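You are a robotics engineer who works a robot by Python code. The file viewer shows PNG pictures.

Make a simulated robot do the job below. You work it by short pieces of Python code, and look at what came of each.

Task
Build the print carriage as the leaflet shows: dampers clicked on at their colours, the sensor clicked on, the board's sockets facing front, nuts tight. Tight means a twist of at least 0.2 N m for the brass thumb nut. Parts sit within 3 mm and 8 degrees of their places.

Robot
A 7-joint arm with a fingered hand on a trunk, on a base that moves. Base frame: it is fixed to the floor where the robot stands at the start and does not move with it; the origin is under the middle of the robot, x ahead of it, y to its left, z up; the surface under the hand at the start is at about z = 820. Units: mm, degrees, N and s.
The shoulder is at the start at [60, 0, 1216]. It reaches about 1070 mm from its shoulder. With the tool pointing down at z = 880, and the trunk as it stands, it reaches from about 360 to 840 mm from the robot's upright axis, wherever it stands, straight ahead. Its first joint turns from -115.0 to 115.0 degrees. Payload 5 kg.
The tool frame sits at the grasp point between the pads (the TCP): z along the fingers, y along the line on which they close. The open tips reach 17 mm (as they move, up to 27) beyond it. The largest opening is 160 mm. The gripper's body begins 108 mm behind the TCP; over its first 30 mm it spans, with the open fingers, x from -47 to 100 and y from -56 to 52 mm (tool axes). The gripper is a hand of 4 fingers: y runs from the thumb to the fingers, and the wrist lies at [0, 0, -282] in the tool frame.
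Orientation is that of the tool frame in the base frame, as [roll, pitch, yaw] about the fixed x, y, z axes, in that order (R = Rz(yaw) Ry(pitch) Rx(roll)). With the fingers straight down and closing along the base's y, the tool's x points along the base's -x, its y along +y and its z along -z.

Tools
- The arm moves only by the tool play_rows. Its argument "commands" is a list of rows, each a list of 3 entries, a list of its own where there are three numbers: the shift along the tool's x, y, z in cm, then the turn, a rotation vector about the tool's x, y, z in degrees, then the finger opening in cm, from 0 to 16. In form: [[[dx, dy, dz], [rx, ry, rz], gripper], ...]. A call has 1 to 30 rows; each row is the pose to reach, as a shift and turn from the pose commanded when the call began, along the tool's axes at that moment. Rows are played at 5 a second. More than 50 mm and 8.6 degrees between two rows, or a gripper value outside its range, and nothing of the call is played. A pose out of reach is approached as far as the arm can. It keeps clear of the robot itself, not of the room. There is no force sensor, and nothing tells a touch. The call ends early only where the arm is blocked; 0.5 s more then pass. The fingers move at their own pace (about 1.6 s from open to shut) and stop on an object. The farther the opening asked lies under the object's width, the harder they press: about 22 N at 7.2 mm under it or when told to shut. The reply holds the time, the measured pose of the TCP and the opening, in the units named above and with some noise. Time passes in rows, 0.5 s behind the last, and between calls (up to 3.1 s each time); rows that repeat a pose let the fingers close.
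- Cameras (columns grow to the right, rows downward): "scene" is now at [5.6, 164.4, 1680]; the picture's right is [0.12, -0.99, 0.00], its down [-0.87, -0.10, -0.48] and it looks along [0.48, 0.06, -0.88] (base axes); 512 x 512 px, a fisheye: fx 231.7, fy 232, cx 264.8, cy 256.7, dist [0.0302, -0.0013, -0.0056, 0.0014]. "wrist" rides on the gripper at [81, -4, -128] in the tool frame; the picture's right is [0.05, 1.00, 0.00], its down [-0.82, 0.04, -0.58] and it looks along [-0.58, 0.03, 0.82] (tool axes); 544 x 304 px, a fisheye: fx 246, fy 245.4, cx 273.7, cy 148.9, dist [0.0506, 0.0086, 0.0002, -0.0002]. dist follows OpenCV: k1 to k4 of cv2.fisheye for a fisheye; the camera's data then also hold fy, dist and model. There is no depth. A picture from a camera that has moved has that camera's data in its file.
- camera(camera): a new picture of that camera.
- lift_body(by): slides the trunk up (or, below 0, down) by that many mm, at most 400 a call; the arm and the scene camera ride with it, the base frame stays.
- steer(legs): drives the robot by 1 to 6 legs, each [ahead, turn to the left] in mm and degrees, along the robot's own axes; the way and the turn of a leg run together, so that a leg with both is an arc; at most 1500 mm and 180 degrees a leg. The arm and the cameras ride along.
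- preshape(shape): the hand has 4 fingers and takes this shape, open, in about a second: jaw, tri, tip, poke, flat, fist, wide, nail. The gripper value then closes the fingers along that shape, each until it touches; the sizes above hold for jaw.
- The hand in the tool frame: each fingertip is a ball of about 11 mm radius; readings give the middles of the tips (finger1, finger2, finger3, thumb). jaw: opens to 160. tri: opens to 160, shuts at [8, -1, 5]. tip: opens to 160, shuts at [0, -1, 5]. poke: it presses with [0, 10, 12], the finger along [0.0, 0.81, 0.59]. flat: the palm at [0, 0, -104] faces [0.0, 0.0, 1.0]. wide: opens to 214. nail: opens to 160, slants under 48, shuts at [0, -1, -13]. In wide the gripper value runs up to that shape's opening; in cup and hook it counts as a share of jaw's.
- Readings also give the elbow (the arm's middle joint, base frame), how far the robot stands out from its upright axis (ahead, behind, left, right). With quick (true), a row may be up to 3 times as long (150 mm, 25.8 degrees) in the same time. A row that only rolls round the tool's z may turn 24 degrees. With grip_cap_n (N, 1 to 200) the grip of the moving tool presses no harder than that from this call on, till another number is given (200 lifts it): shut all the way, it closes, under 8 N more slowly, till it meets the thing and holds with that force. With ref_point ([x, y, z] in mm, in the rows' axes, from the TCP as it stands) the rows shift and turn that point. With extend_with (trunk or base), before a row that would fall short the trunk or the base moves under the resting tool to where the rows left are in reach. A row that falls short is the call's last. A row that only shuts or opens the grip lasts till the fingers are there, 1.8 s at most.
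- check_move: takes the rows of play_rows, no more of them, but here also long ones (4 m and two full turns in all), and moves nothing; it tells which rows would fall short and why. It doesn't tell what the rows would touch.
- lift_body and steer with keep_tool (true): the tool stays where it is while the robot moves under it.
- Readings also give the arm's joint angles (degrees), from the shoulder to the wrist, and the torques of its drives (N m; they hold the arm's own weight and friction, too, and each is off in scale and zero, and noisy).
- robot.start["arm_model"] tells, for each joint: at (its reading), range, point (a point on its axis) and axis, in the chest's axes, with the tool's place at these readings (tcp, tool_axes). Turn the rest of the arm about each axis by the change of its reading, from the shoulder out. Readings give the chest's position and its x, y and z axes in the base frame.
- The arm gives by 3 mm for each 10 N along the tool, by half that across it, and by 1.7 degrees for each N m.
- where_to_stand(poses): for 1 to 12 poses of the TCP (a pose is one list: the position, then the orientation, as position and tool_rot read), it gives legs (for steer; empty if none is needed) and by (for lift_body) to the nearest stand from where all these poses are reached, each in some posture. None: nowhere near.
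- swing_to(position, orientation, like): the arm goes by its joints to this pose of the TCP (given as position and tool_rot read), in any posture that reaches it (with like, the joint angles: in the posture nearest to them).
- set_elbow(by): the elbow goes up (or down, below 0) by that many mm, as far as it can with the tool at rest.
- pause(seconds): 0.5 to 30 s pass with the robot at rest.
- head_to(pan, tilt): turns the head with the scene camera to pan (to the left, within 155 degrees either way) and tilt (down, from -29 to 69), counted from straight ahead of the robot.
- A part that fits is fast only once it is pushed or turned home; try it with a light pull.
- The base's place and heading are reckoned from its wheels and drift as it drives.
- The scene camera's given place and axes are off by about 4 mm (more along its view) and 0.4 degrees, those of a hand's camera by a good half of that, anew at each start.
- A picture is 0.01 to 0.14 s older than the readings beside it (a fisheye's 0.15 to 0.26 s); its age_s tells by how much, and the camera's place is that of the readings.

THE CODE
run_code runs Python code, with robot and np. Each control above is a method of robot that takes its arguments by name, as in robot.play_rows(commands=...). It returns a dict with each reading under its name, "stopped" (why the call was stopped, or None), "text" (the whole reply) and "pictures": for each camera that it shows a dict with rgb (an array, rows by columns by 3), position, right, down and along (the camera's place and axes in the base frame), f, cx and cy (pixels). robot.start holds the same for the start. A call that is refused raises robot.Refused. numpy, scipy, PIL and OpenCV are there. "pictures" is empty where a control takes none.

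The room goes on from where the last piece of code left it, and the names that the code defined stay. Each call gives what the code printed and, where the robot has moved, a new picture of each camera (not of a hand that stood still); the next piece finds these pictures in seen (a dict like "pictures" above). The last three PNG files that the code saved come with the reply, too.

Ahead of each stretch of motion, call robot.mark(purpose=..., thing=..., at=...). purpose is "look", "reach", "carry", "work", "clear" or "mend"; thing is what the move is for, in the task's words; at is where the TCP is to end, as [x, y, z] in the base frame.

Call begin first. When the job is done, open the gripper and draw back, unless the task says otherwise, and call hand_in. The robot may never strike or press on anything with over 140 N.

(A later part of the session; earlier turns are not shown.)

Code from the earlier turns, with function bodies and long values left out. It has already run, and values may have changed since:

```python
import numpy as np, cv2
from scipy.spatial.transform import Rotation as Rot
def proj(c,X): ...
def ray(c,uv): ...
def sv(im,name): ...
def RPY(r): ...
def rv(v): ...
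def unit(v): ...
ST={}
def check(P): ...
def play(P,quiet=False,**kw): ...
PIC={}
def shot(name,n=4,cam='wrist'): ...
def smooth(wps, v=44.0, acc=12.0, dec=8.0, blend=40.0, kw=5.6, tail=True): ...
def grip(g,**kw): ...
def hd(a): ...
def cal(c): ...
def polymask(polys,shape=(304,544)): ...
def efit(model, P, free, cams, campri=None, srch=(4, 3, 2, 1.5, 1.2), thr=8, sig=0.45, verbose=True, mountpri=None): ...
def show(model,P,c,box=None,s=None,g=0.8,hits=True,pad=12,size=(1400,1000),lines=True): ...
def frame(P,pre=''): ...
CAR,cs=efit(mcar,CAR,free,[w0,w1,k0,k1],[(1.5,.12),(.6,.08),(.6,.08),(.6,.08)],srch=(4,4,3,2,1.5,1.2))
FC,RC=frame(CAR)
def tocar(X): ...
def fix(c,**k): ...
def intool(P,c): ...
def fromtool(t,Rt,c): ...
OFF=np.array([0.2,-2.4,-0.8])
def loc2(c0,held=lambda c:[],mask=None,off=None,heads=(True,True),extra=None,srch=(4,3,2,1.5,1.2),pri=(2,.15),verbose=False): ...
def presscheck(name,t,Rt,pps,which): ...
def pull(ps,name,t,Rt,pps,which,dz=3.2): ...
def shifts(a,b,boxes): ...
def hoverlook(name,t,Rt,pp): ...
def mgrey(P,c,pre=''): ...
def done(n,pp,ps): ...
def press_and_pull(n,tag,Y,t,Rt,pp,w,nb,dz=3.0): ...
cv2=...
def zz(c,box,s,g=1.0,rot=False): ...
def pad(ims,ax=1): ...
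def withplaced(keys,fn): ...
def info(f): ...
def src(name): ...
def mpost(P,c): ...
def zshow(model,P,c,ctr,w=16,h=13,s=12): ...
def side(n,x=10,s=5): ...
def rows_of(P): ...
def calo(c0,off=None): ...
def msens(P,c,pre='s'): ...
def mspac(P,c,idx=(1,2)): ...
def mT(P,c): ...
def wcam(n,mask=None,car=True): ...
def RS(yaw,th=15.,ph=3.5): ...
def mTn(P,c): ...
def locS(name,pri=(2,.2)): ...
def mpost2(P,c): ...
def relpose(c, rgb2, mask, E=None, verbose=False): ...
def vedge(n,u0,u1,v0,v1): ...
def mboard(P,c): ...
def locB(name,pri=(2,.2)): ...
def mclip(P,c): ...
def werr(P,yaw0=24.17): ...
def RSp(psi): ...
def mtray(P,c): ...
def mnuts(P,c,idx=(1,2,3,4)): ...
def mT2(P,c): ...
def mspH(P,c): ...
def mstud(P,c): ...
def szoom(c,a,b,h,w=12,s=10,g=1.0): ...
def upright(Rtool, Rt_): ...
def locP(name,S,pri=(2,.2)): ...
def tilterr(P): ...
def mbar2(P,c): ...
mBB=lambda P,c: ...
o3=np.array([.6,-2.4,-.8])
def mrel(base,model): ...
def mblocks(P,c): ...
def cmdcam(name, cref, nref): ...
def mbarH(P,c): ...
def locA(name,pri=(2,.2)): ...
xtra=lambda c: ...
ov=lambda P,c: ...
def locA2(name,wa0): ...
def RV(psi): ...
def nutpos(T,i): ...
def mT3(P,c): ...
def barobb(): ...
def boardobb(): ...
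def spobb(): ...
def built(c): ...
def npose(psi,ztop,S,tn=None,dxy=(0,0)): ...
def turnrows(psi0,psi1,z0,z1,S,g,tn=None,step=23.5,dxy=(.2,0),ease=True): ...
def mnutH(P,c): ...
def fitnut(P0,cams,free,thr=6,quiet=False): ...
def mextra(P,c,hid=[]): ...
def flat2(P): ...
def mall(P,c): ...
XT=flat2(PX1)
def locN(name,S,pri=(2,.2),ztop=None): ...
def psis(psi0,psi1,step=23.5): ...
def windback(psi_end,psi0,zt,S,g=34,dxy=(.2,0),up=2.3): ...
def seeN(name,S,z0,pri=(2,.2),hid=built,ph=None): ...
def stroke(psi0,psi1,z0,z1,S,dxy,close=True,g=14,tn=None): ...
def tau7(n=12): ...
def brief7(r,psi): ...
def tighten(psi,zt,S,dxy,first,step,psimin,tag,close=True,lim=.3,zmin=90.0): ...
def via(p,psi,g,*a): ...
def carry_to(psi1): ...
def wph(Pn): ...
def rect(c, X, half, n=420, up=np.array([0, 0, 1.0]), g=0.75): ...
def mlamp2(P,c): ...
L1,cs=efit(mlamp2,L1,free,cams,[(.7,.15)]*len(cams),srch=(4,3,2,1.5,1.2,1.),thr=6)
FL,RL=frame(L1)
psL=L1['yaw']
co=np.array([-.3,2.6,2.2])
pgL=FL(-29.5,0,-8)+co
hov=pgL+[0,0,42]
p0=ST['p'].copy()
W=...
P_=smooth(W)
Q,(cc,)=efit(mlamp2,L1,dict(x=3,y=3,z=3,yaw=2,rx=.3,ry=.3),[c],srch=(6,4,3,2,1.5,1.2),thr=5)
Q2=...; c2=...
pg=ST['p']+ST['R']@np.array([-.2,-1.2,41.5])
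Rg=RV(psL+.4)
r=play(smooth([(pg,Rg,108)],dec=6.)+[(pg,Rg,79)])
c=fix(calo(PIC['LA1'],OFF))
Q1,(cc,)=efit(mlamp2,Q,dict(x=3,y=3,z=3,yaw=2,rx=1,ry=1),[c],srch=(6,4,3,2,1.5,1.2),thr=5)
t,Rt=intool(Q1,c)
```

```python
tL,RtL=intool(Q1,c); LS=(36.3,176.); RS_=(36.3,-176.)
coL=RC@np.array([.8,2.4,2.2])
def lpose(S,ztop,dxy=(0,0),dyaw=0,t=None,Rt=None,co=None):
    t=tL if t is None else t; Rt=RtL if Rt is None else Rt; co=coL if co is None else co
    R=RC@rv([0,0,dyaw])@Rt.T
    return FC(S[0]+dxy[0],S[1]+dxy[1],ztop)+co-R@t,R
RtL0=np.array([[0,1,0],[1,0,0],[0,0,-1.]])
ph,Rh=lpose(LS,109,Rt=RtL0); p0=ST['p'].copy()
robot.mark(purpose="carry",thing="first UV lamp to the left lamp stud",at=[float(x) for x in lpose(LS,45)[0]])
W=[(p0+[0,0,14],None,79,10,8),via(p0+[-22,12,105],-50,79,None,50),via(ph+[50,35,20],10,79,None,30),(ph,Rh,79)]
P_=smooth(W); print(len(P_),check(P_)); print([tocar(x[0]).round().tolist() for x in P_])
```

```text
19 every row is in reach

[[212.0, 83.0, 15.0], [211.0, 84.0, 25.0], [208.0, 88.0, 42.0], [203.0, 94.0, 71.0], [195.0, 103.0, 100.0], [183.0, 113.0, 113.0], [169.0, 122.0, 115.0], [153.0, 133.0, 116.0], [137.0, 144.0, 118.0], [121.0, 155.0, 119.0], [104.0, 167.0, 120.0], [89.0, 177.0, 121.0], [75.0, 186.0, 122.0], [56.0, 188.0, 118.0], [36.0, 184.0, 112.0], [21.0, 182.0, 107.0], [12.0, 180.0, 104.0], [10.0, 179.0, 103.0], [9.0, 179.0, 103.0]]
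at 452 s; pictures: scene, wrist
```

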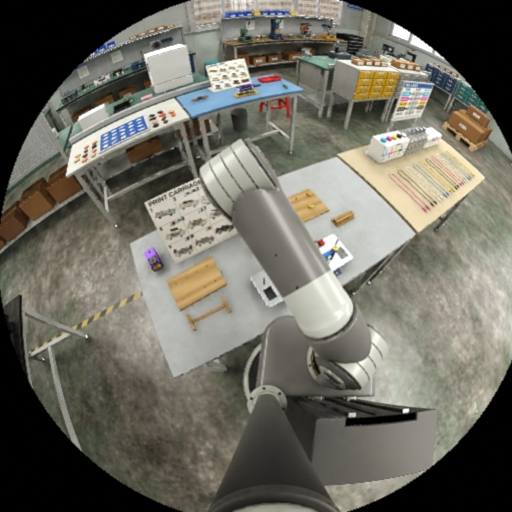

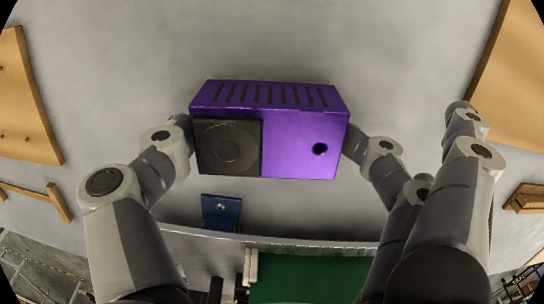

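```python
ph,Rh=lpose(LS,110,Rt=RtL0)
W=[(p0+[0,0,14],None,79,10,8),via(p0+[-22,12,105],-50,79,None,50),via(ph+[40,25,22],12,79,None,25),(ph,Rh,79)]
P_=smooth(W); r=play(P_+[P_[-1]]); shot('LA2')
mL=polymask([[(186,76),(336,82),(352,112),(336,184),(192,180),(184,105)],[(60,304),(76,185),(138,130),(170,108),(195,110),(195,175),(150,215),(190,304)],[(340,118),(400,135),(440,170),(442,98),(480,100),(510,160),(530,304),(355,304),(385,210),(340,165)]])
def locL(name,S,pri=(2,.2),mask=None,lm=None):
    c=loc2(cal(PIC[name]),held=built,mask=mL if mask is None else mask,verbose=False,pri=pri,extra=lambda c:mextra(XT,c))
    P0=dict(L1,**fromtool(tL,RtL,c))
    Q,(cc,)=efit(mlamp2,P0,dict(x=2,y=2,z=2,yaw=1.5,rx=1.5,ry=1.5),[fix(c,mask=lm)],srch=(4,3,2,1.5,1.2),thr=5,verbose=False)
    F,R_=frame(Q); Rr=RC.T@R_
    print(name,'hole top',tocar(F(0,0,0))-[*S,0],'hole bottom',tocar(F(0,0,-45))-[*S,0],'boss front',tocar(F(-69,0,-50))-[S[0]-69,S[1],0],'rot',Rot.from_matrix(Rr).as_rotvec(degrees=True),'\n   intool',intool(Q,c)[0],'cmd-model',RC.T@(PIC[name]['cp']-c['fp']),'n',c['n'],len(efit.e))
    return c,Q,cc
c,Q2,cc=locL('LA2',LS)
sv(pad([show(lambda P,c_:c['E'],CAR,c,box=(0,0,544,304),s=2.5,hits=True),show(mlamp2,Q2,cc,g=.8,s=4,pad=25)],0),'a.png')
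```

```text
t 456.5 pos [415.2, 121.5, 961.5] rot [-179.9, -0.1, 114.1] grip 95.3 stopped None
   q [-59.0, 14.3, -23.2, 142.4, 6.1, 28.9, -19.3] tau [-0.68, -14.96, -1.38, -7.16, -0.16, -0.23, 0.22] trunk [-825.0, 165.0]
   err [-0.29 -1.18 -0.8 ] rot err [ 0.05  0.13 -0.07]
LA2 hole top [  1.53  -0.31 109.  ] hole bottom [ 0.53 -0.55 64.01] boss front [ 0.44 -0.35 60.53] rot [-0.31  1.27 -0.19] 
   intool [-0.71 28.05 -8.71] cmd-model [-0.43  2.74  3.61] n 634 198
at 457 s; pictures: scene, wrist, a.png
```

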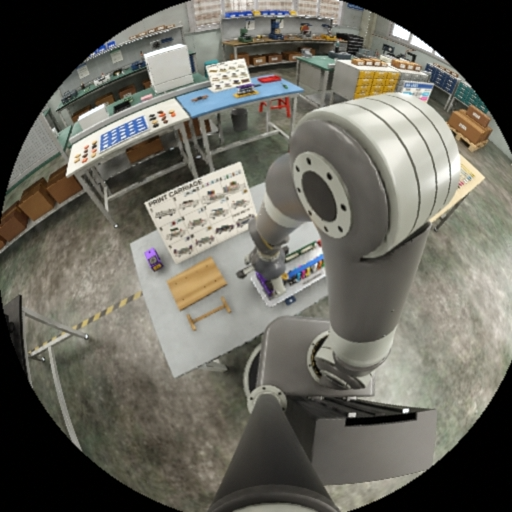

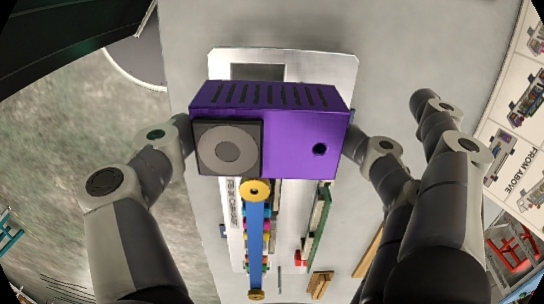

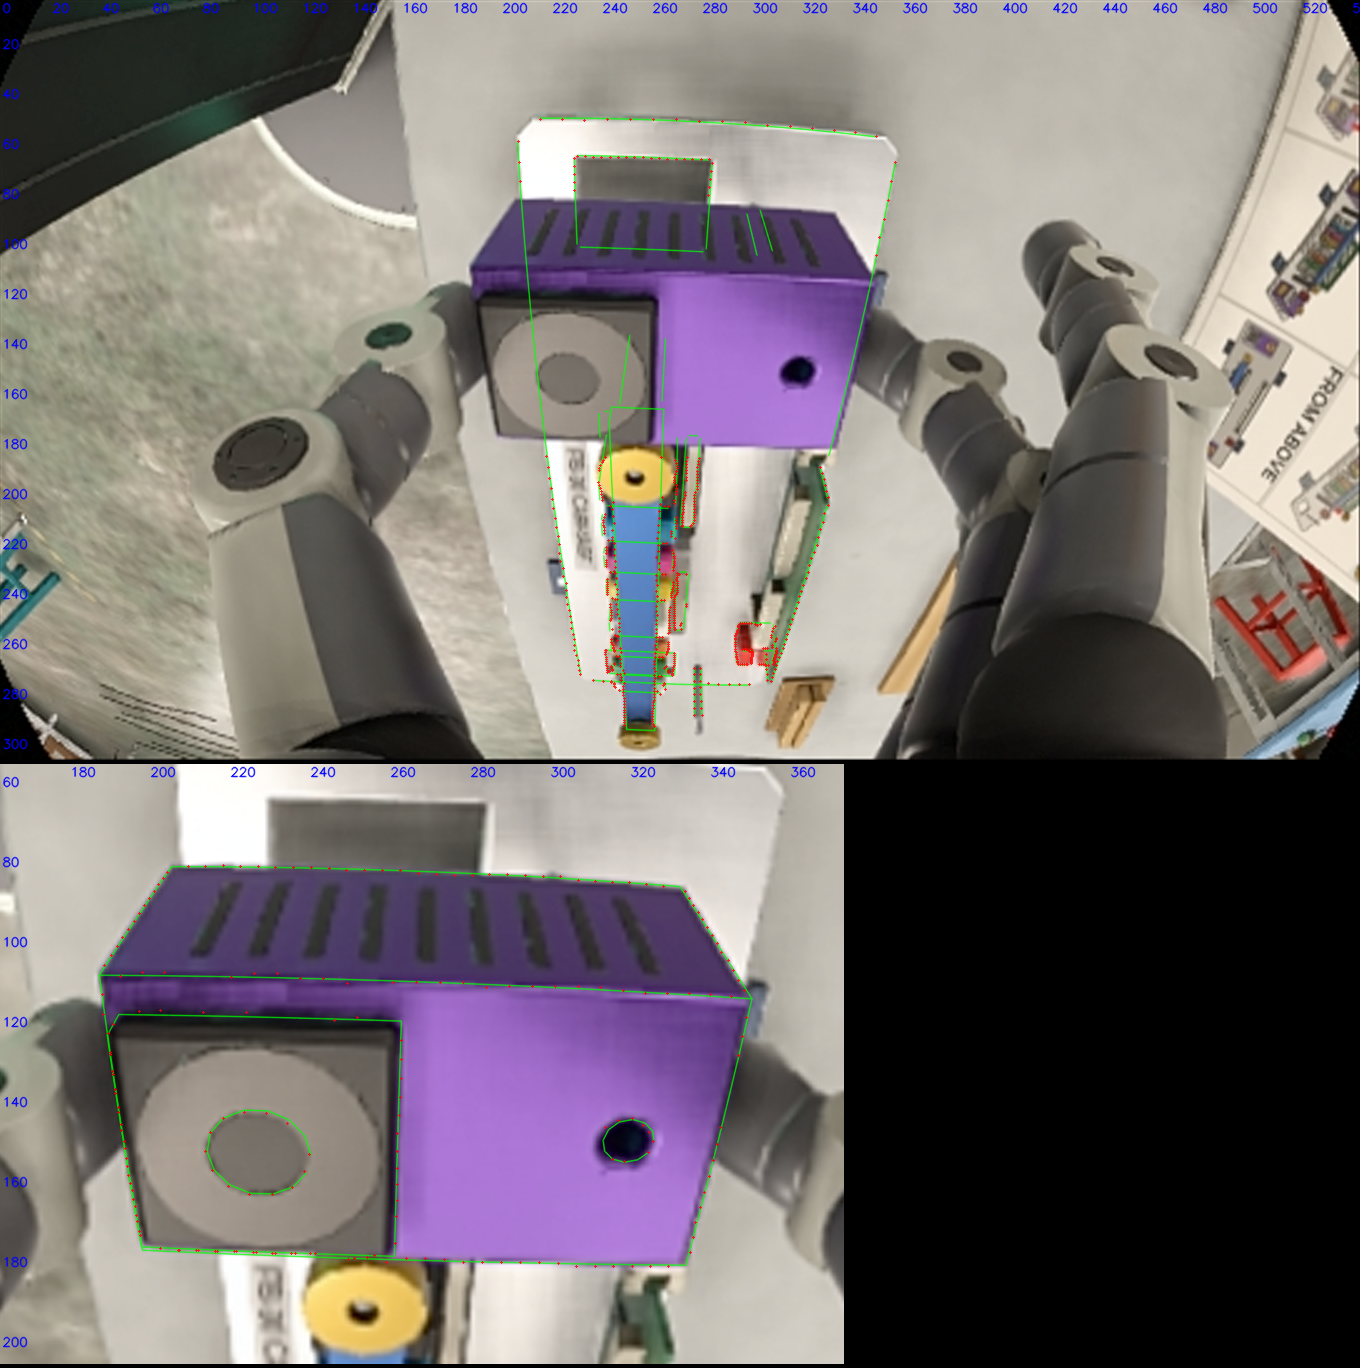

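```python
def lgoal(Q,c,name,S,k=1.):
    # command that puts the lamp, as measured, upright with its hole's top at height z
    F,R_=frame(Q); w=Rot.from_matrix(RC@R_.T).as_rotvec(degrees=True)*k; dR=rv(w); P=PIC[name]
    o=F(0,0,-45); arm=P['cp']-o
    return lambda z,dxy=(0,0): (FC(S[0]+dxy[0],S[1]+dxy[1],z-45)+dR@arm,dR@P['cR'])
G=lgoal(Q2,c,'LA2',LS,.85)
rows=[G(z)+(79,) for z in(107,104.5,102.5,100.5,98.5,96.5,96,96)]
r=play(rows); shot('LA3'); c,Q3,cc=locL('LA3',LS)
```

```text
t 458.2 pos [414.2, 120.8, 947.8] rot [178.8, -0.3, 114.1] grip 95.3 stopped None
   q [-56.7, 15.8, -21.0, 143.7, 10.4, 24.5, -21.5] tau [-0.58, -15.39, -1.27, -6.16, -0.13, -0.21, 0.18] trunk [-825.0, 165.0]
   err [ 0.01 -1.62 -0.99] rot err [ 0.09 -0.09 -0.23]
LA3 hole top [-0.59 -0.16 96.5 ] hole bottom [-0.79 -0.21 51.5 ] boss front [-0.81  0.07 46.81] rot [-0.06  0.26 -0.23] 
   intool [-0.77 28.04 -8.46] cmd-model [0.23 2.82 2.85] n 633 194
at 458 s; pictures: scene, wrist
```

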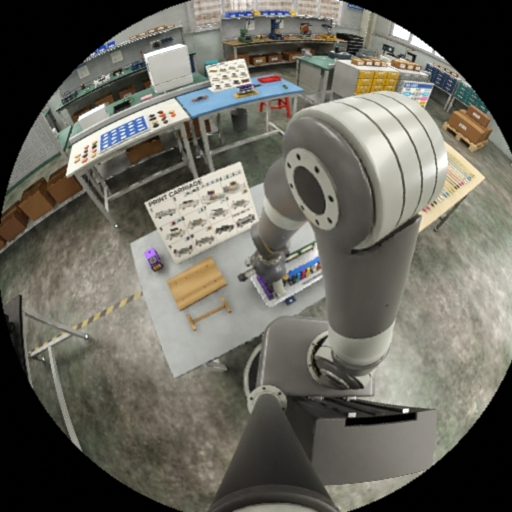

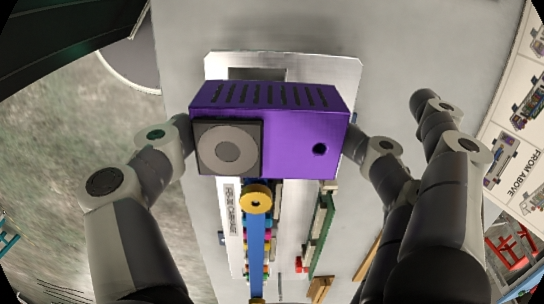

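```python
rows=[G(z,(.45,0))+(79,) for z in(93,86,77,68,60,54.5,51,48.5,46.5,45,44.3,44.3)]
r=play(rows); shot('LA4'); c,Q4,cc=locL('LA4',LS)
sv(pad([show(lambda P,c_:c['E'],CAR,c,box=(100,0,444,304),s=2.5,hits=True),show(mlamp2,Q4,cc,g=.8,s=4,pad=25)],1),'a.png')
```

```text
t 460.7 pos [415.6, 122.6, 898.0] rot [179.0, -0.2, 114.2] grip 94.8 stopped None
   q [-49.7, 24.8, -13.7, 143.0, 23.3, 15.3, -29.2] tau [-0.81, -16.52, -1.52, -5.23, -0.09, -0.52, 0.1] trunk [-825.0, 165.0]
   err [ 0.99 -0.01  0.91] rot err [-0.08  0.05 -0.13]
LA4 hole top [ 0.23 -0.42 46.15] hole bottom [ 0.05 -0.55  1.15] boss front [ 0.03 -0.13 -3.57] rot [-0.17  0.23 -0.36] 
   intool [-0.68 27.85 -8.61] cmd-model [-0.33  3.15  1.64] n 427 205
at 461 s; pictures: scene, wrist, a.png
```

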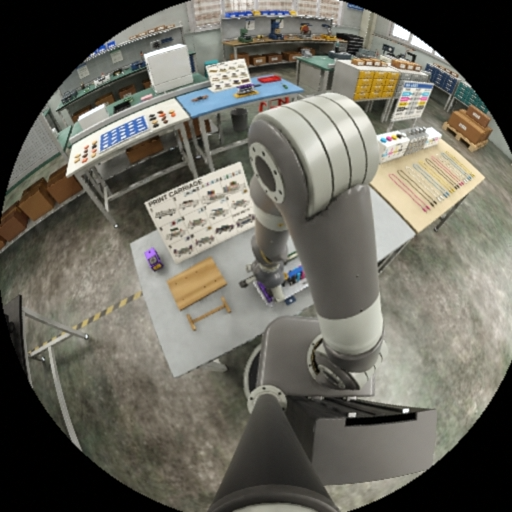

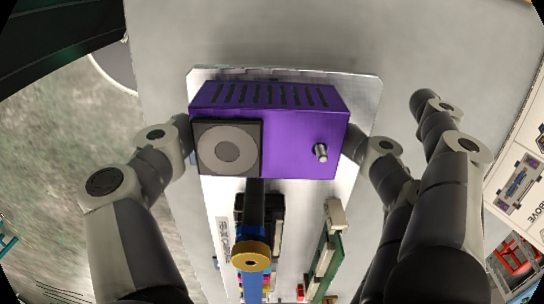

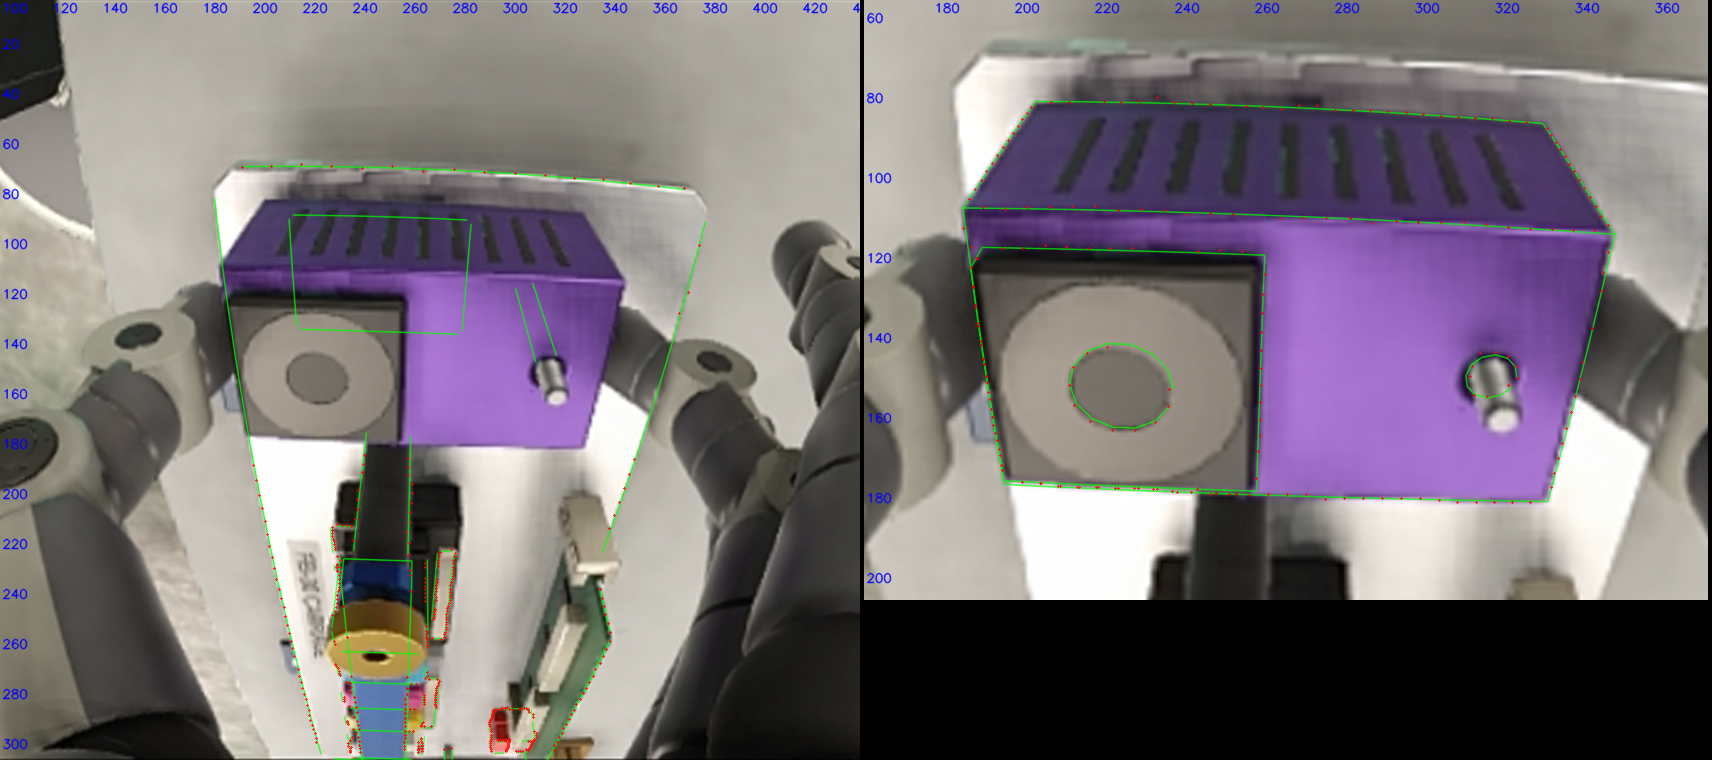

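```python
robot.mark(purpose="clear",thing="first UV lamp",at=[float(x) for x in ST['p']+[0,0,60]])
r=grip(110); shot('LA5'); c,Q5,cc=locL('LA5',LS); shot('SB',cam='scene')
cen2=np.array([600,600,850.])
out=[]
for n,c in PIC.items():
    if 'cR' not in c or c['rgb'].shape[1]!=544: continue
    uv=proj(c,cen2[None])[0]; d=np.linalg.norm(cen2-c['position'])
    if 15<uv[0]<530 and 12<uv[1]<292 and (cen2-c['position'])@c['along']>0:
        v=c['position']-cen2; out.append((n,int(d),uv.round().astype(int).tolist(),int(np.degrees(np.arctan2(v[1],v[0]))),int(np.degrees(np.arcsin(v[2]/d)))))
print(len(out)); print(sorted(out,key=lambda x:x[1])[:40])
```

```text
t 462.6 pos [415.7, 122.3, 896.1] rot [178.9, -0.4, 114.1] grip 110.4 stopped None
   q [-49.3, 24.9, -13.2, 143.1, 23.7, 14.8, -29.3] tau [0.17, -16.7, -1.26, -4.33, 0.01, -0.37, 0.04] trunk [-825.0, 165.0]
   err [ 1.09 -0.31 -0.99] rot err [ 0.14  0.04 -0.23]
LA5 hole top [ 0.86 -0.41 45.44] hole bottom [ 0.27 -0.55  0.45] boss front [ 0.21 -0.16 -3.65] rot [-0.18  0.75 -0.34] 
   intool [-0.77 28.16 -8.93] cmd-model [-0.68  3.    2.72] n 415 202
47
[('M1', 237, [99, 162], -112, 36), ('M0', 261, [118, 134], -113, 43), ('I1', 265, [118, 200], -103, 32), ('H4', 269, [242, 265], -164, 27), ('H5', 269, [242, 265], -164, 27), ('I0', 288, [131, 173], -103, 39), ('O1', 299, [132, 231], -96, 28), ('N1', 316, [60, 191], -116, 27), ('O0', 320, [146, 205], -96, 34), ('D0', 322, [480, 73], -163, 43), ('L2', 327, [433, 75], -107, 37), ('H3', 329, [228, 259], -167, 28), ('N0', 335, [78, 170], -115, 32), ('F0', 356, [154, 229], -91, 30), ('H1', 369, [243, 234], -165, 34), ('H2', 369, [243, 234], -165, 34), ('H0', 376, [292, 191], -150, 44), ('J1', 379, [96, 245], -102, 22), ('J0', 395, [106, 222], -103, 27), ('L1', 467, [528, 94],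 -89, 24), ('W0', 637, [441, 102], -113, 46), ('ND1', 643, [29, 209], -100, 20), ('ND0', 647, [32, 207], -100, 20), ('X7', 652, [59, 232], -101, 20), ('X9', 653, [59, 230], -101, 20), ('ND2', 657, [81, 249], -101, 19), ('XB', 659, [85, 249], -101, 20), ('XD', 659, [85, 250], -101, 20), ('XF', 660, [83, 249], -101, 20), ('XG', 670, [136, 276], -103, 19), ('NA0', 670, [136, 276], -103, 19), ('ND3', 671, [136, 277], -103, 19), ('I3', 677, [103, 283], -100, 16), ('I4', 679, [103, 283], -100, 16), ('I5', 679, [104, 282], -100, 16), ('I2', 680, [105, 276], -100, 17), ('W1', 688, [503, 17], -95, 42), ('F3', 714, [111, 288], -98, 15), ('F4', 715, [111, 288], -98, 15), ('F2', 717, [112, 286], -98, 16)]
at 463 s; pictures: scene, wrist
```

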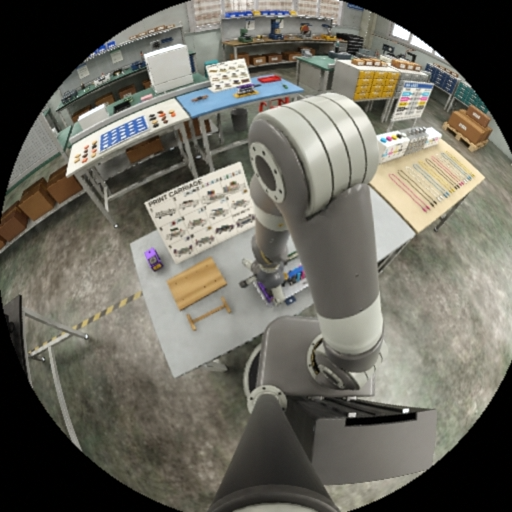

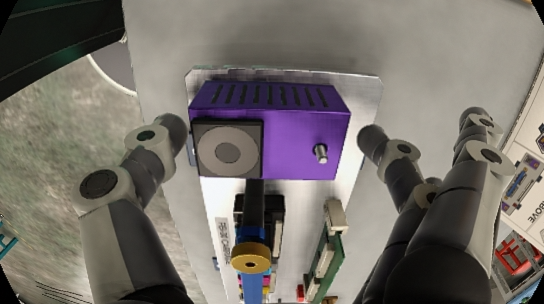

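```python
ims=[]
for n in['M1','M0','I1','H4','O0','D0','L2','H1','H0','F0','N0','SB']:
    im=rect(PIC[n],cen2,120,n=350); cv2.putText(im,n,(5,20),0,.7,(255,0,0),2); ims.append(im)
sv(pad([pad(ims[:4],1),pad(ims[4:8],1),pad(ims[8:],1)],0),'a.png')
```

```text
at 463 s; pictures: a.png
```

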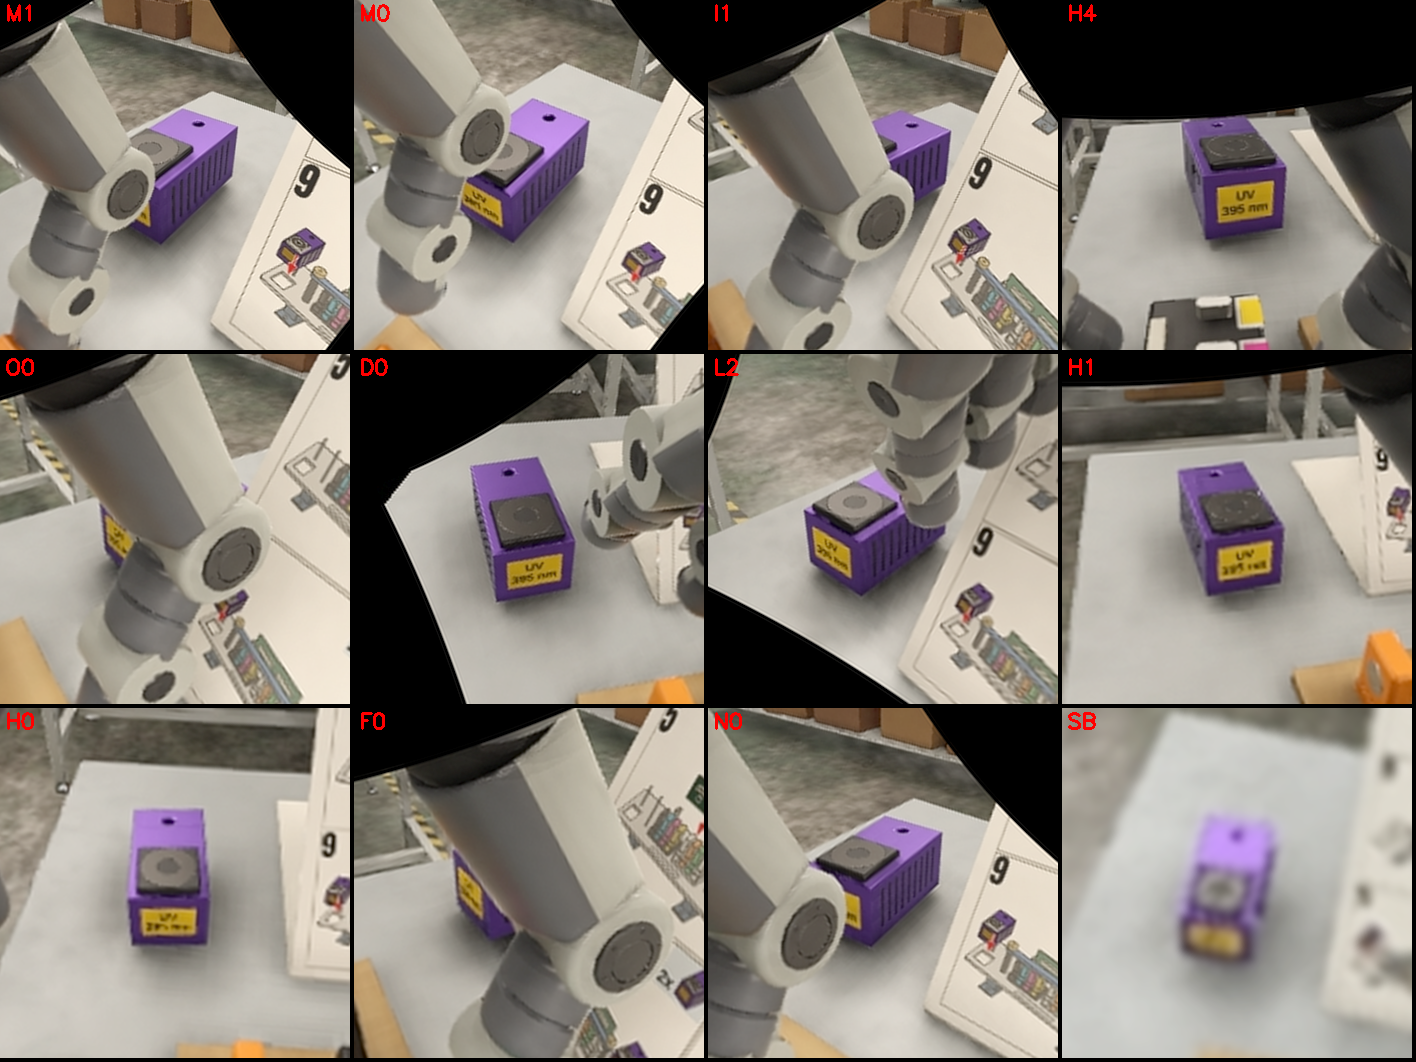

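```python
def unrect(c,X,half,n,px):
    d=X-c['position']; d=d/np.linalg.norm(d); rt=unit(np.cross(d,[0,0,1.])); dn=np.cross(d,rt)
    Pw=X+(px[0]/(n-1)*2-1)*half*rt+(px[1]/(n-1)*2-1)*half*dn; return proj(c,Pw[None])[0]
def tri2(obs):
    A=np.zeros((3,3)); b=np.zeros(3)
    for n,px in obs:
        c=calo(PIC[n],o3); uv=unrect(PIC[n],cen2,120,350,px); d=unit(np.ravel(ray(c,*uv)) if ray.__code__.co_argcount==3 else np.ravel(ray(c,uv))); M=np.eye(3)-np.outer(d,d); A+=M; b+=M@c['position']
    return np.linalg.solve(A,b)
hole=tri2([('M1',(199,124)),('M0',(549-354,117)),('H4',(1218-1062,125)),('D0',(510-354,472-354)),('H0',(168,821-708)),('N0',(903-708,830-708))])
fan=tri2([('H4',(1238-1062,146)),('D0',(526-354,515-354)),('H0',(168,866-708)),('N0',(858-708,851-708)),('L2',(854-708,502-354))])
corner=tri2([('M1',(212,325)),('M0',(562-354,318)),('N0',(924-708,1008-708)),('H0',(288,975-708)),('H1',(1367-1062,592-354))])
print(hole,fan,corner)
d=hole-fan; L2=dict(L1,x=hole[0],y=hole[1],z=872.,yaw=np.degrees(np.arctan2(d[1],d[0])))
names=['H4','D0','H0','H1','M1','N0']; cams=[fix(calo(PIC[n],o3)) for n in names]
L2,cs=efit(mlamp2,L2,dict(x=4,y=4,z=1.5,yaw=3),cams,[(1.5,.25)]*len(cams),srch=(4,3,2,1.5,1.2),thr=6)
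ims=[show(mlamp2,L2,c,s=4.5,g=.8) for c in cs]
sv(pad([pad(ims[:3],1),pad(ims[3:],1)],0),'a.png')
F2,R2=frame(L2); print('corner in lamp frame',R2.T@(corner-F2(-31,0,0)))
```

```text
[627.15 618.87 874.04] [580.18 591.77 880.46] [581.25 504.37 825.79]
x=628.26(0.67)  y=620.59(0.71)  z=872.82(0.62)  yaw=30.04(0.12) | n 1256 med 0.19
   cam 0  [-1.11  1.15 -0.29  0.26  0.02 -0.02]
   cam 1  [ 2.12 -0.28 -0.3  -0.08  0.1  -0.06]
   cam 2  [-1.8   1.24 -0.26  0.2  -0.16  0.06]
   cam 3  [ 0.99 -0.17  0.38  0.17 -0.    0.04]
   cam 4  [-0.13 -1.1  -0.26  0.21  0.21  0.06]
   cam 5  [-0.22 -1.1  -0.1   0.08 -0.07 -0.12]
corner in lamp frame [-67.88 -77.07 -47.03]
at 463 s; pictures: a.png
```

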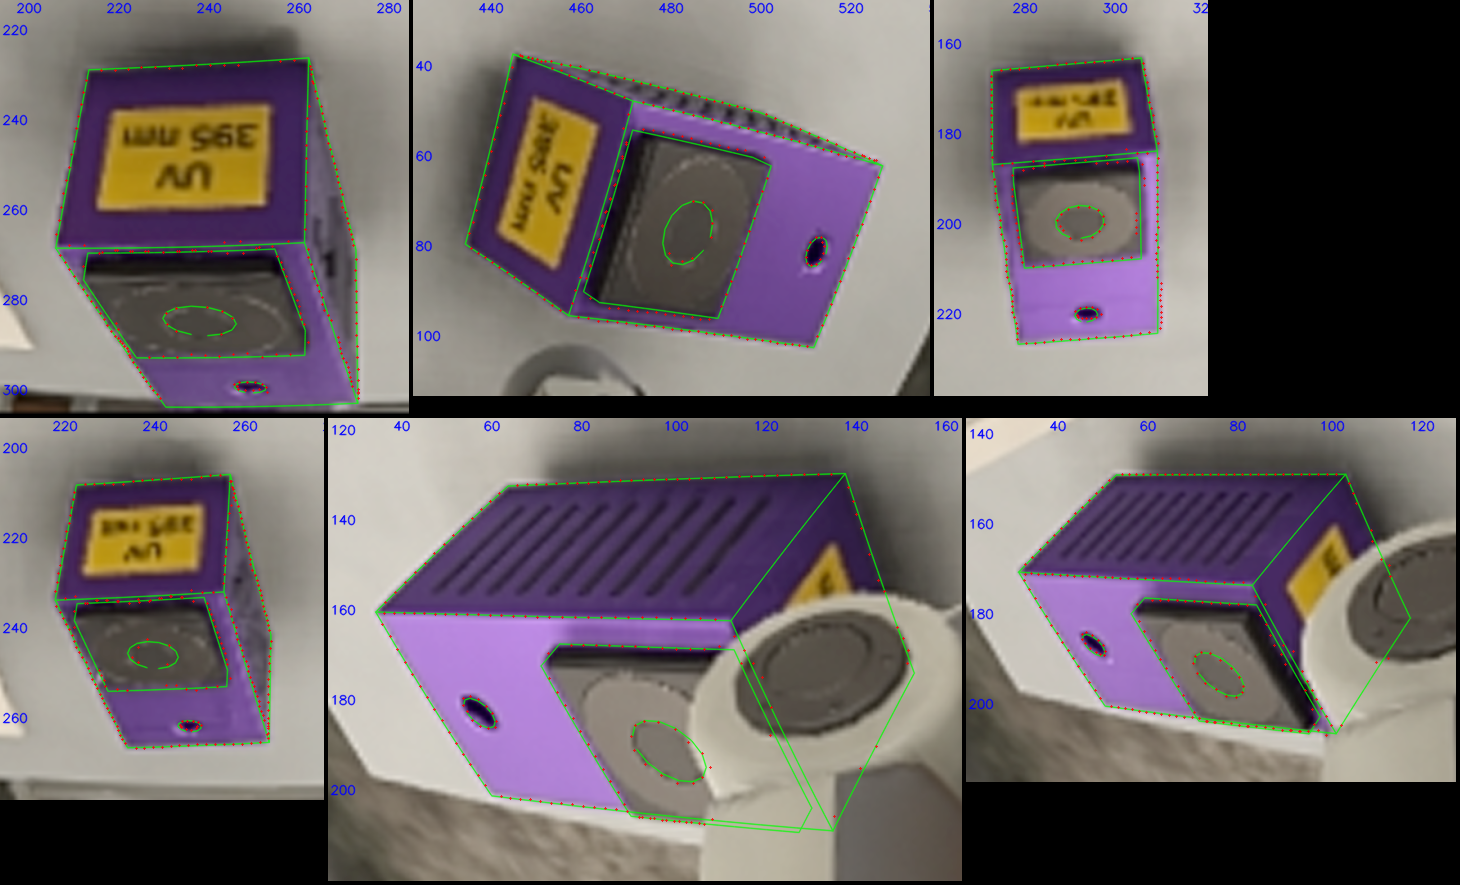

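```python
def steer(legs):
    a=np.array(ST['r']['robot x, y, heading'],float); r=robot.steer(legs=legs); b=np.array(r['robot x, y, heading'],float)
    dR=rv([0,0,b[2]-a[2]]); ST['p']=dR@(ST['p']-[a[0],a[1],0])+[b[0],b[1],0]; ST['R']=dR@ST['R']; ST['r']=r
    print(r['stopped'],a,b,'err',np.array(r['position'])-ST['p'],Rot.from_matrix(RPY(r['tool_rot'])@ST['R'].T).as_rotvec(degrees=True),r['clock']); return r
F2,R2=frame(L2); pg2=F2(-29,0,-8)+np.array([-.6,2.4,1.5])
robot.mark(purpose="clear",thing="first UV lamp",at=[float(x) for x in ST['p']+[0,0,60]])
p0=ST['p'].copy()
P_=smooth([(p0+[0,0,66],None,112,None,25),via((430,550,960),30,112)])
print(len(P_),check(P_))
robot.mark(purpose="reach",thing="second UV lamp",at=[float(x) for x in pg2])
r=play(P_)
r=steer([[45,0]]); shot('LB0')
```

```text
17 every row is in reach

t 466.4 pos [431.5, 549.0, 959.2] rot [179.9, -0.1, 119.9] grip 111.9 stopped None
   q [-84.3, 48.1, -17.1, 81.3, -0.7, 61.9, 4.4] tau [-0.5, -29.13, -3.04, -10.19, -0.06, -0.44, 0.13] trunk [-825.0, 165.0]
   err [ 1.5 -1.  -0.8] rot err [ 0.14 -0.04 -0.1 ]
None [ 61.   -2.9 -12. ] [106.5  -9.  -12.1] err [-1.56 -3.46 -0.6 ] [ 0.1  -0.17 -0.  ] 467.8
at 468 s; pictures: scene, wrist
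```

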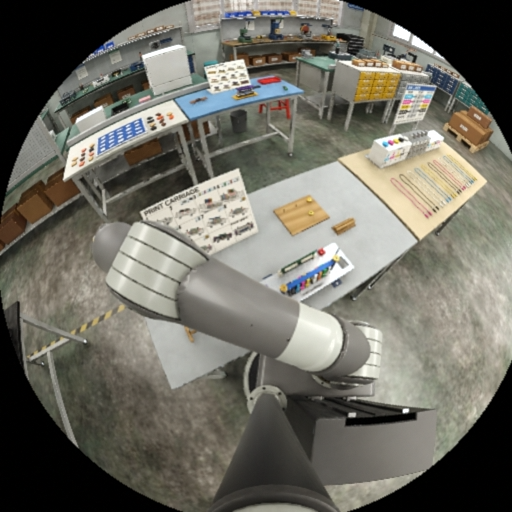

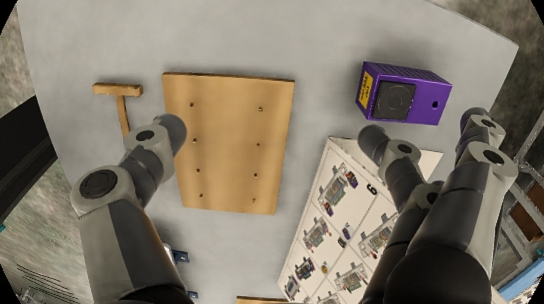

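```python
ST['p']=ST['p']+[-2.1,-2.6,0]; PIC['LB0']['cp']=ST['p'].copy()
print(ST['r']['chest position'],ST['r']['position'])
c=fix(calo(PIC['LB0'],o3))
Q,(cc,)=efit(mlamp2,L2,dict(x=5,y=5,z=.8,yaw=2),[c],srch=(6,4,3,2,1.5,1.2),thr=5)
F2,R2=frame(Q); psL=Q['yaw']; pg2=F2(-28.5,0,-8)+(PIC['LB0']['cp']-c['fp']); hov=pg2+[0,0,42]; print(pg2,PIC['LB0']['cp']-c['fp'])
P_=smooth([via(hov-60*hd(30)+[0,0,32],psL,112,None,30),via(hov,psL,112)]); print(len(P_),check(P_+[(pg2,RV(psL),112)]))
sv(show(mlamp2,Q,cc,g=.8,s=6,pad=25),'a.png')
```

```text
[106.1, -11.9, 1217.6] [474.9, 539.8, 959.4]
x=625.52(0.22)  y=621.87(0.08)  z=873.48(0.30)  yaw=30.29(0.12) | n 231 med 0.19
[599.99 610.34 866.75] [-0.92  2.85  1.27]
9 every row is in reach
at 468 s; pictures: scene, wrist, a.png
```

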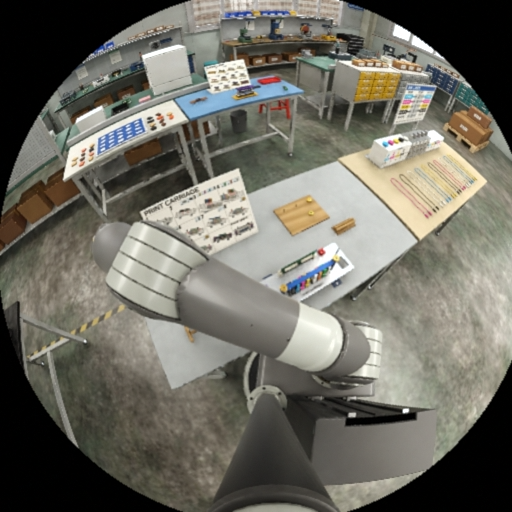

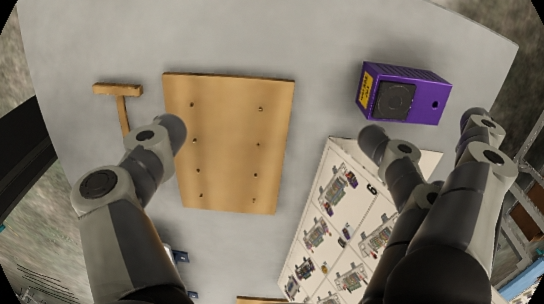

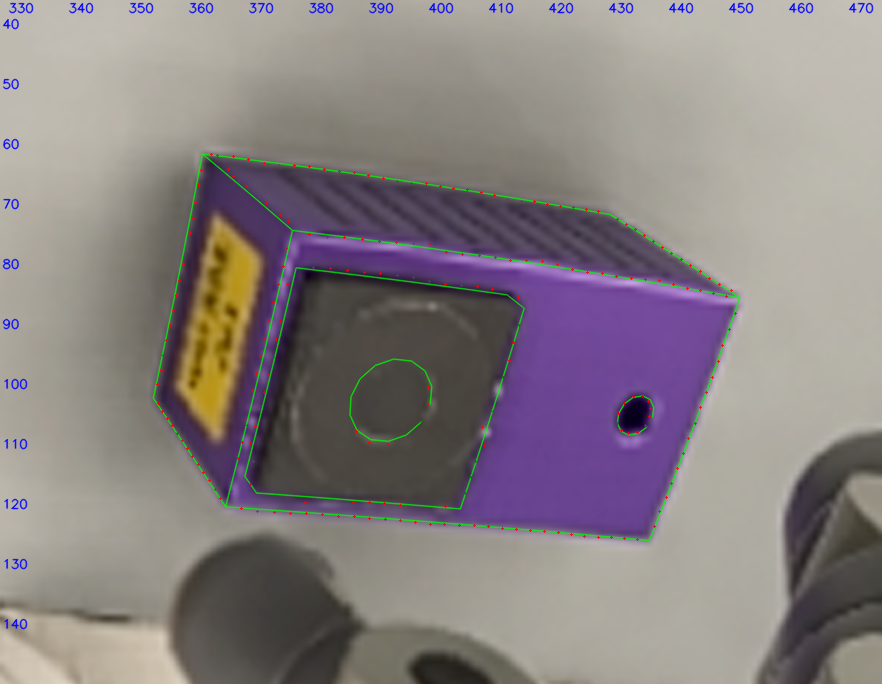

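```python
robot.mark(purpose="reach",thing="second UV lamp",at=[float(x) for x in pg2])
P_=smooth([via(pg2+[0,0,58],psL,112,None,26),via(pg2+[0,0,6],psL,112)]); r=play(P_+[P_[-1]]); shot('LB1')
c=fix(calo(PIC['LB1'],o3))
Q,(cc,)=efit(mlamp2,Q,dict(x=3,y=3,z=3,yaw=2,rx=.3,ry=.3),[c],srch=(6,4,3,2,1.5,1.2),thr=5)
t,Rt=intool(Q,c); print('hole in tool',t,'centre',t+Rt@[-31,0,0]); print(Rt.round(3)*100)
```

```text
t 470.2 pos [600.4, 610.3, 871.4] rot [-180.0, -0.1, 120.3] grip 111.9 stopped None
   q [-71.7, 79.2, -15.9, 31.9, -7.1, 83.0, -3.4] tau [-0.73, -35.92, -2.5, -10.46, -0.13, -0.45, 0.1] trunk [-826.0, 164.0]
   err [ 0.41 -0.04 -1.35] rot err [0.09 0.05 0.01]
x=626.94(0.07)  y=621.59(0.08)  z=872.29(0.14)  yaw=29.97(0.11)  rx=-0.15(0.13)  ry=-0.03(0.16) | n 213 med 0.22
hole in tool [-1.09 29.24 -1.06] centre [-0.91 -1.76 -1.09]
[[  -0.6  100.     0.5]
 [ 100.     0.6    0.1]
 [   0.1    0.5 -100. ]]
at 470 s; pictures: scene, wrist
```

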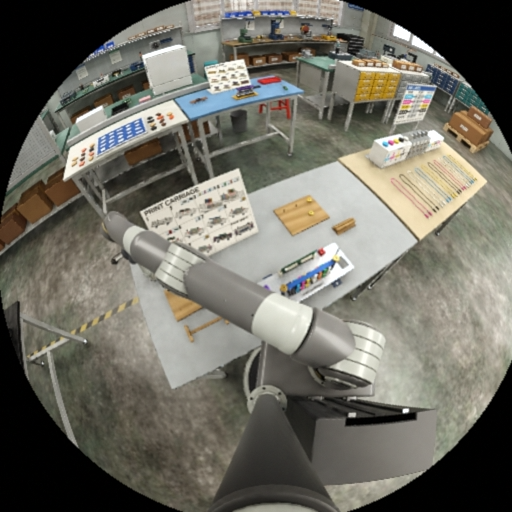

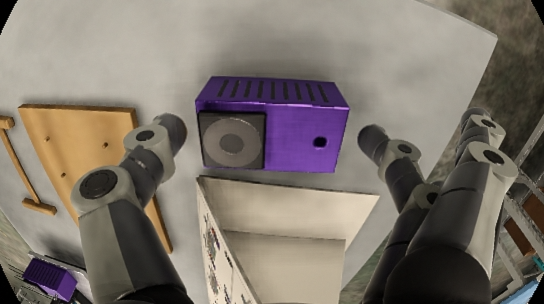

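```python
pg=ST['p']+ST['R']@np.array([-.8,.3,7.]); Rg=RV(psL-.3)
r=play([((ST['p']+pg)/2,Rg,108),(pg,Rg,104),(pg,Rg,79)]); shot('LB2'); print(r['fingertips'])
c=fix(calo(PIC['LB2'],o3))
Q1,(cc,)=efit(mlamp2,Q,dict(x=3,y=3,z=3,yaw=2,rx=1,ry=1),[c],srch=(6,4,3,2,1.5,1.2),thr=5)
tL,RtL=intool(Q1,c); print('hole in tool',tL,'centre',tL+RtL@[-31,0,0]); print(RtL*100)
ph,Rh=lpose(RS_,111,Rt=RtL0); p0=ST['p'].copy()
W=[(p0+[0,0,14],None,79,10,8),(p0-25*hd(30)+[0,0,62],None,79,None,30),via(p0-135*hd(30)+[0,0,95],29,79,None,60),via((535,120,1008),26,79,None,80),(ph+[6,0,42],Rh,79,None,24),(ph,Rh,79)]
P_=smooth(W); print(len(P_),check(P_)); print([tocar(x[0]).round().tolist() for x in P_])
```

```text
t 472.2 pos [602.8, 608.4, 866.8] rot [-179.9, -0.3, 119.8] grip 83.2 stopped None
   q [-71.7, 79.8, -15.8, 31.7, -6.8, 82.5, -2.8] tau [-0.73, -37.11, -2.01, -11.65, -0.07, -0.53, 0.03] trunk [-826.0, 164.0]
   err [ 2.15 -1.4   1.05] rot err [ 0.21  0.24 -0.19]
[[30.0, 111.1, -3.4], [0.1, 50.5, 5.9], [-29.3, 108.9, -3.1], [-0.2, -57.4, 3.2]]
x=627.34(0.07)  y=620.54(0.08)  z=873.63(0.14)  yaw=29.92(0.11)  rx=-0.44(0.13)  ry=0.38(0.17) | n 200 med 0.24
hole in tool [-0.31 28.8  -8.42] centre [-0.35 -2.2  -8.67]
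[[  0.13 100.     0.68]
 [100.    -0.13   0.82]
 [  0.82   0.67 -99.99]]
31 every row is in reach

[[378.0, 548.0, 14.0], [376.0, 548.0, 24.0], [368.0, 547.0, 40.0], [351.0, 545.0, 64.0], [322.0, 542.0, 79.0], [289.0, 538.0, 89.0], [260.0, 527.0, 98.0], [238.0, 504.0, 105.0], [225.0, 474.0, 109.0], [213.0, 436.0, 114.0], [200.0, 395.0, 119.0], [188.0, 355.0, 123.0], [175.0, 314.0, 128.0], [163.0, 274.0, 133.0], [150.0, 234.0, 137.0], [140.0, 199.0, 141.0], [130.0, 168.0, 144.0], [120.0, 137.0, 147.0], [109.0, 105.0, 148.0], [99.0, 74.0, 149.0], [88.0, 42.0, 149.0], [75.0, 3.0, 148.0], [61.0, -37.0, 148.0], [47.0, -77.0, 148.0], [34.0, -117.0, 147.0], [23.0, -149.0, 147.0], [14.0, -171.0, 139.0], [10.0, -174.0, 120.0], [9.0, -174.0, 109.0], [8.0, -173.0, 106.0], [8.0, -173.0, 105.0]]
at 472 s; pictures: scene, wrist
```

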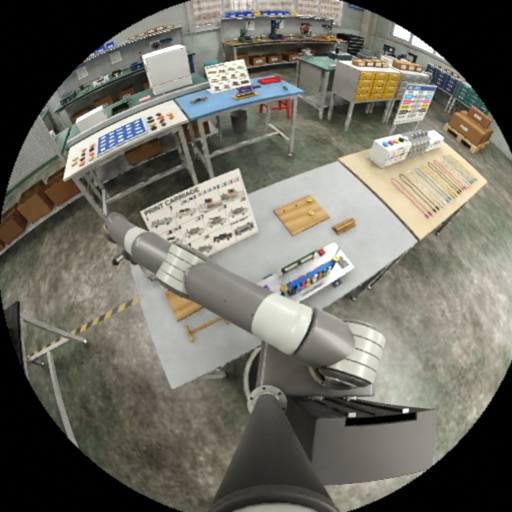

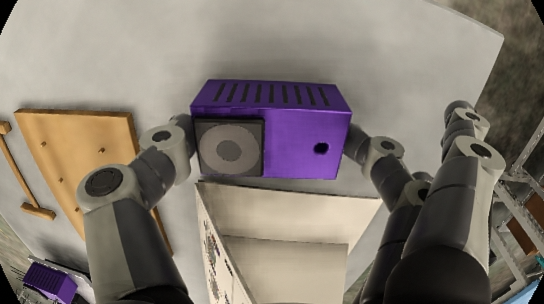

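```python
robot.mark(purpose="carry",thing="second UV lamp to the right lamp stud",at=[float(x) for x in lpose(RS_,45)[0]])
r=play(P_+[P_[-1]]); shot('LB3')
c,Q2,cc=locL('LB3',RS_,pri=(3,.25))
sv(pad([show(lambda P,c_:c['E'],CAR,c,box=(0,0,544,304),s=2.5,hits=True),show(mlamp2,Q2,cc,g=.8,s=4,pad=25)],0),'a.png')
```

```text
t 479.1 pos [559.6, -201.4, 960.0] rot [179.8, 0.1, 114.2] grip 96.4 stopped None
   q [-13.6, 26.5, -28.9, 124.6, 12.7, 39.2, -78.2] tau [-0.38, -20.46, -3.54, -7.7, 0.01, -0.17, 0.09] trunk [-826.0, 164.0]
   err [ 0.72 -2.06 -3.14] rot err [-0.01 -0.22  0.03]
LB3 hole top [  0.64  -0.69 107.68] hole bottom [-0.7  -1.21 62.7 ] boss front [-0.82 -1.35 59.77] rot [-0.66  1.72  0.08] 
   intool [-0.36 29.75 -8.44] cmd-model [1.14 3.1  5.46] n 172 197
at 479 s; pictures: scene, wrist, a.png
```

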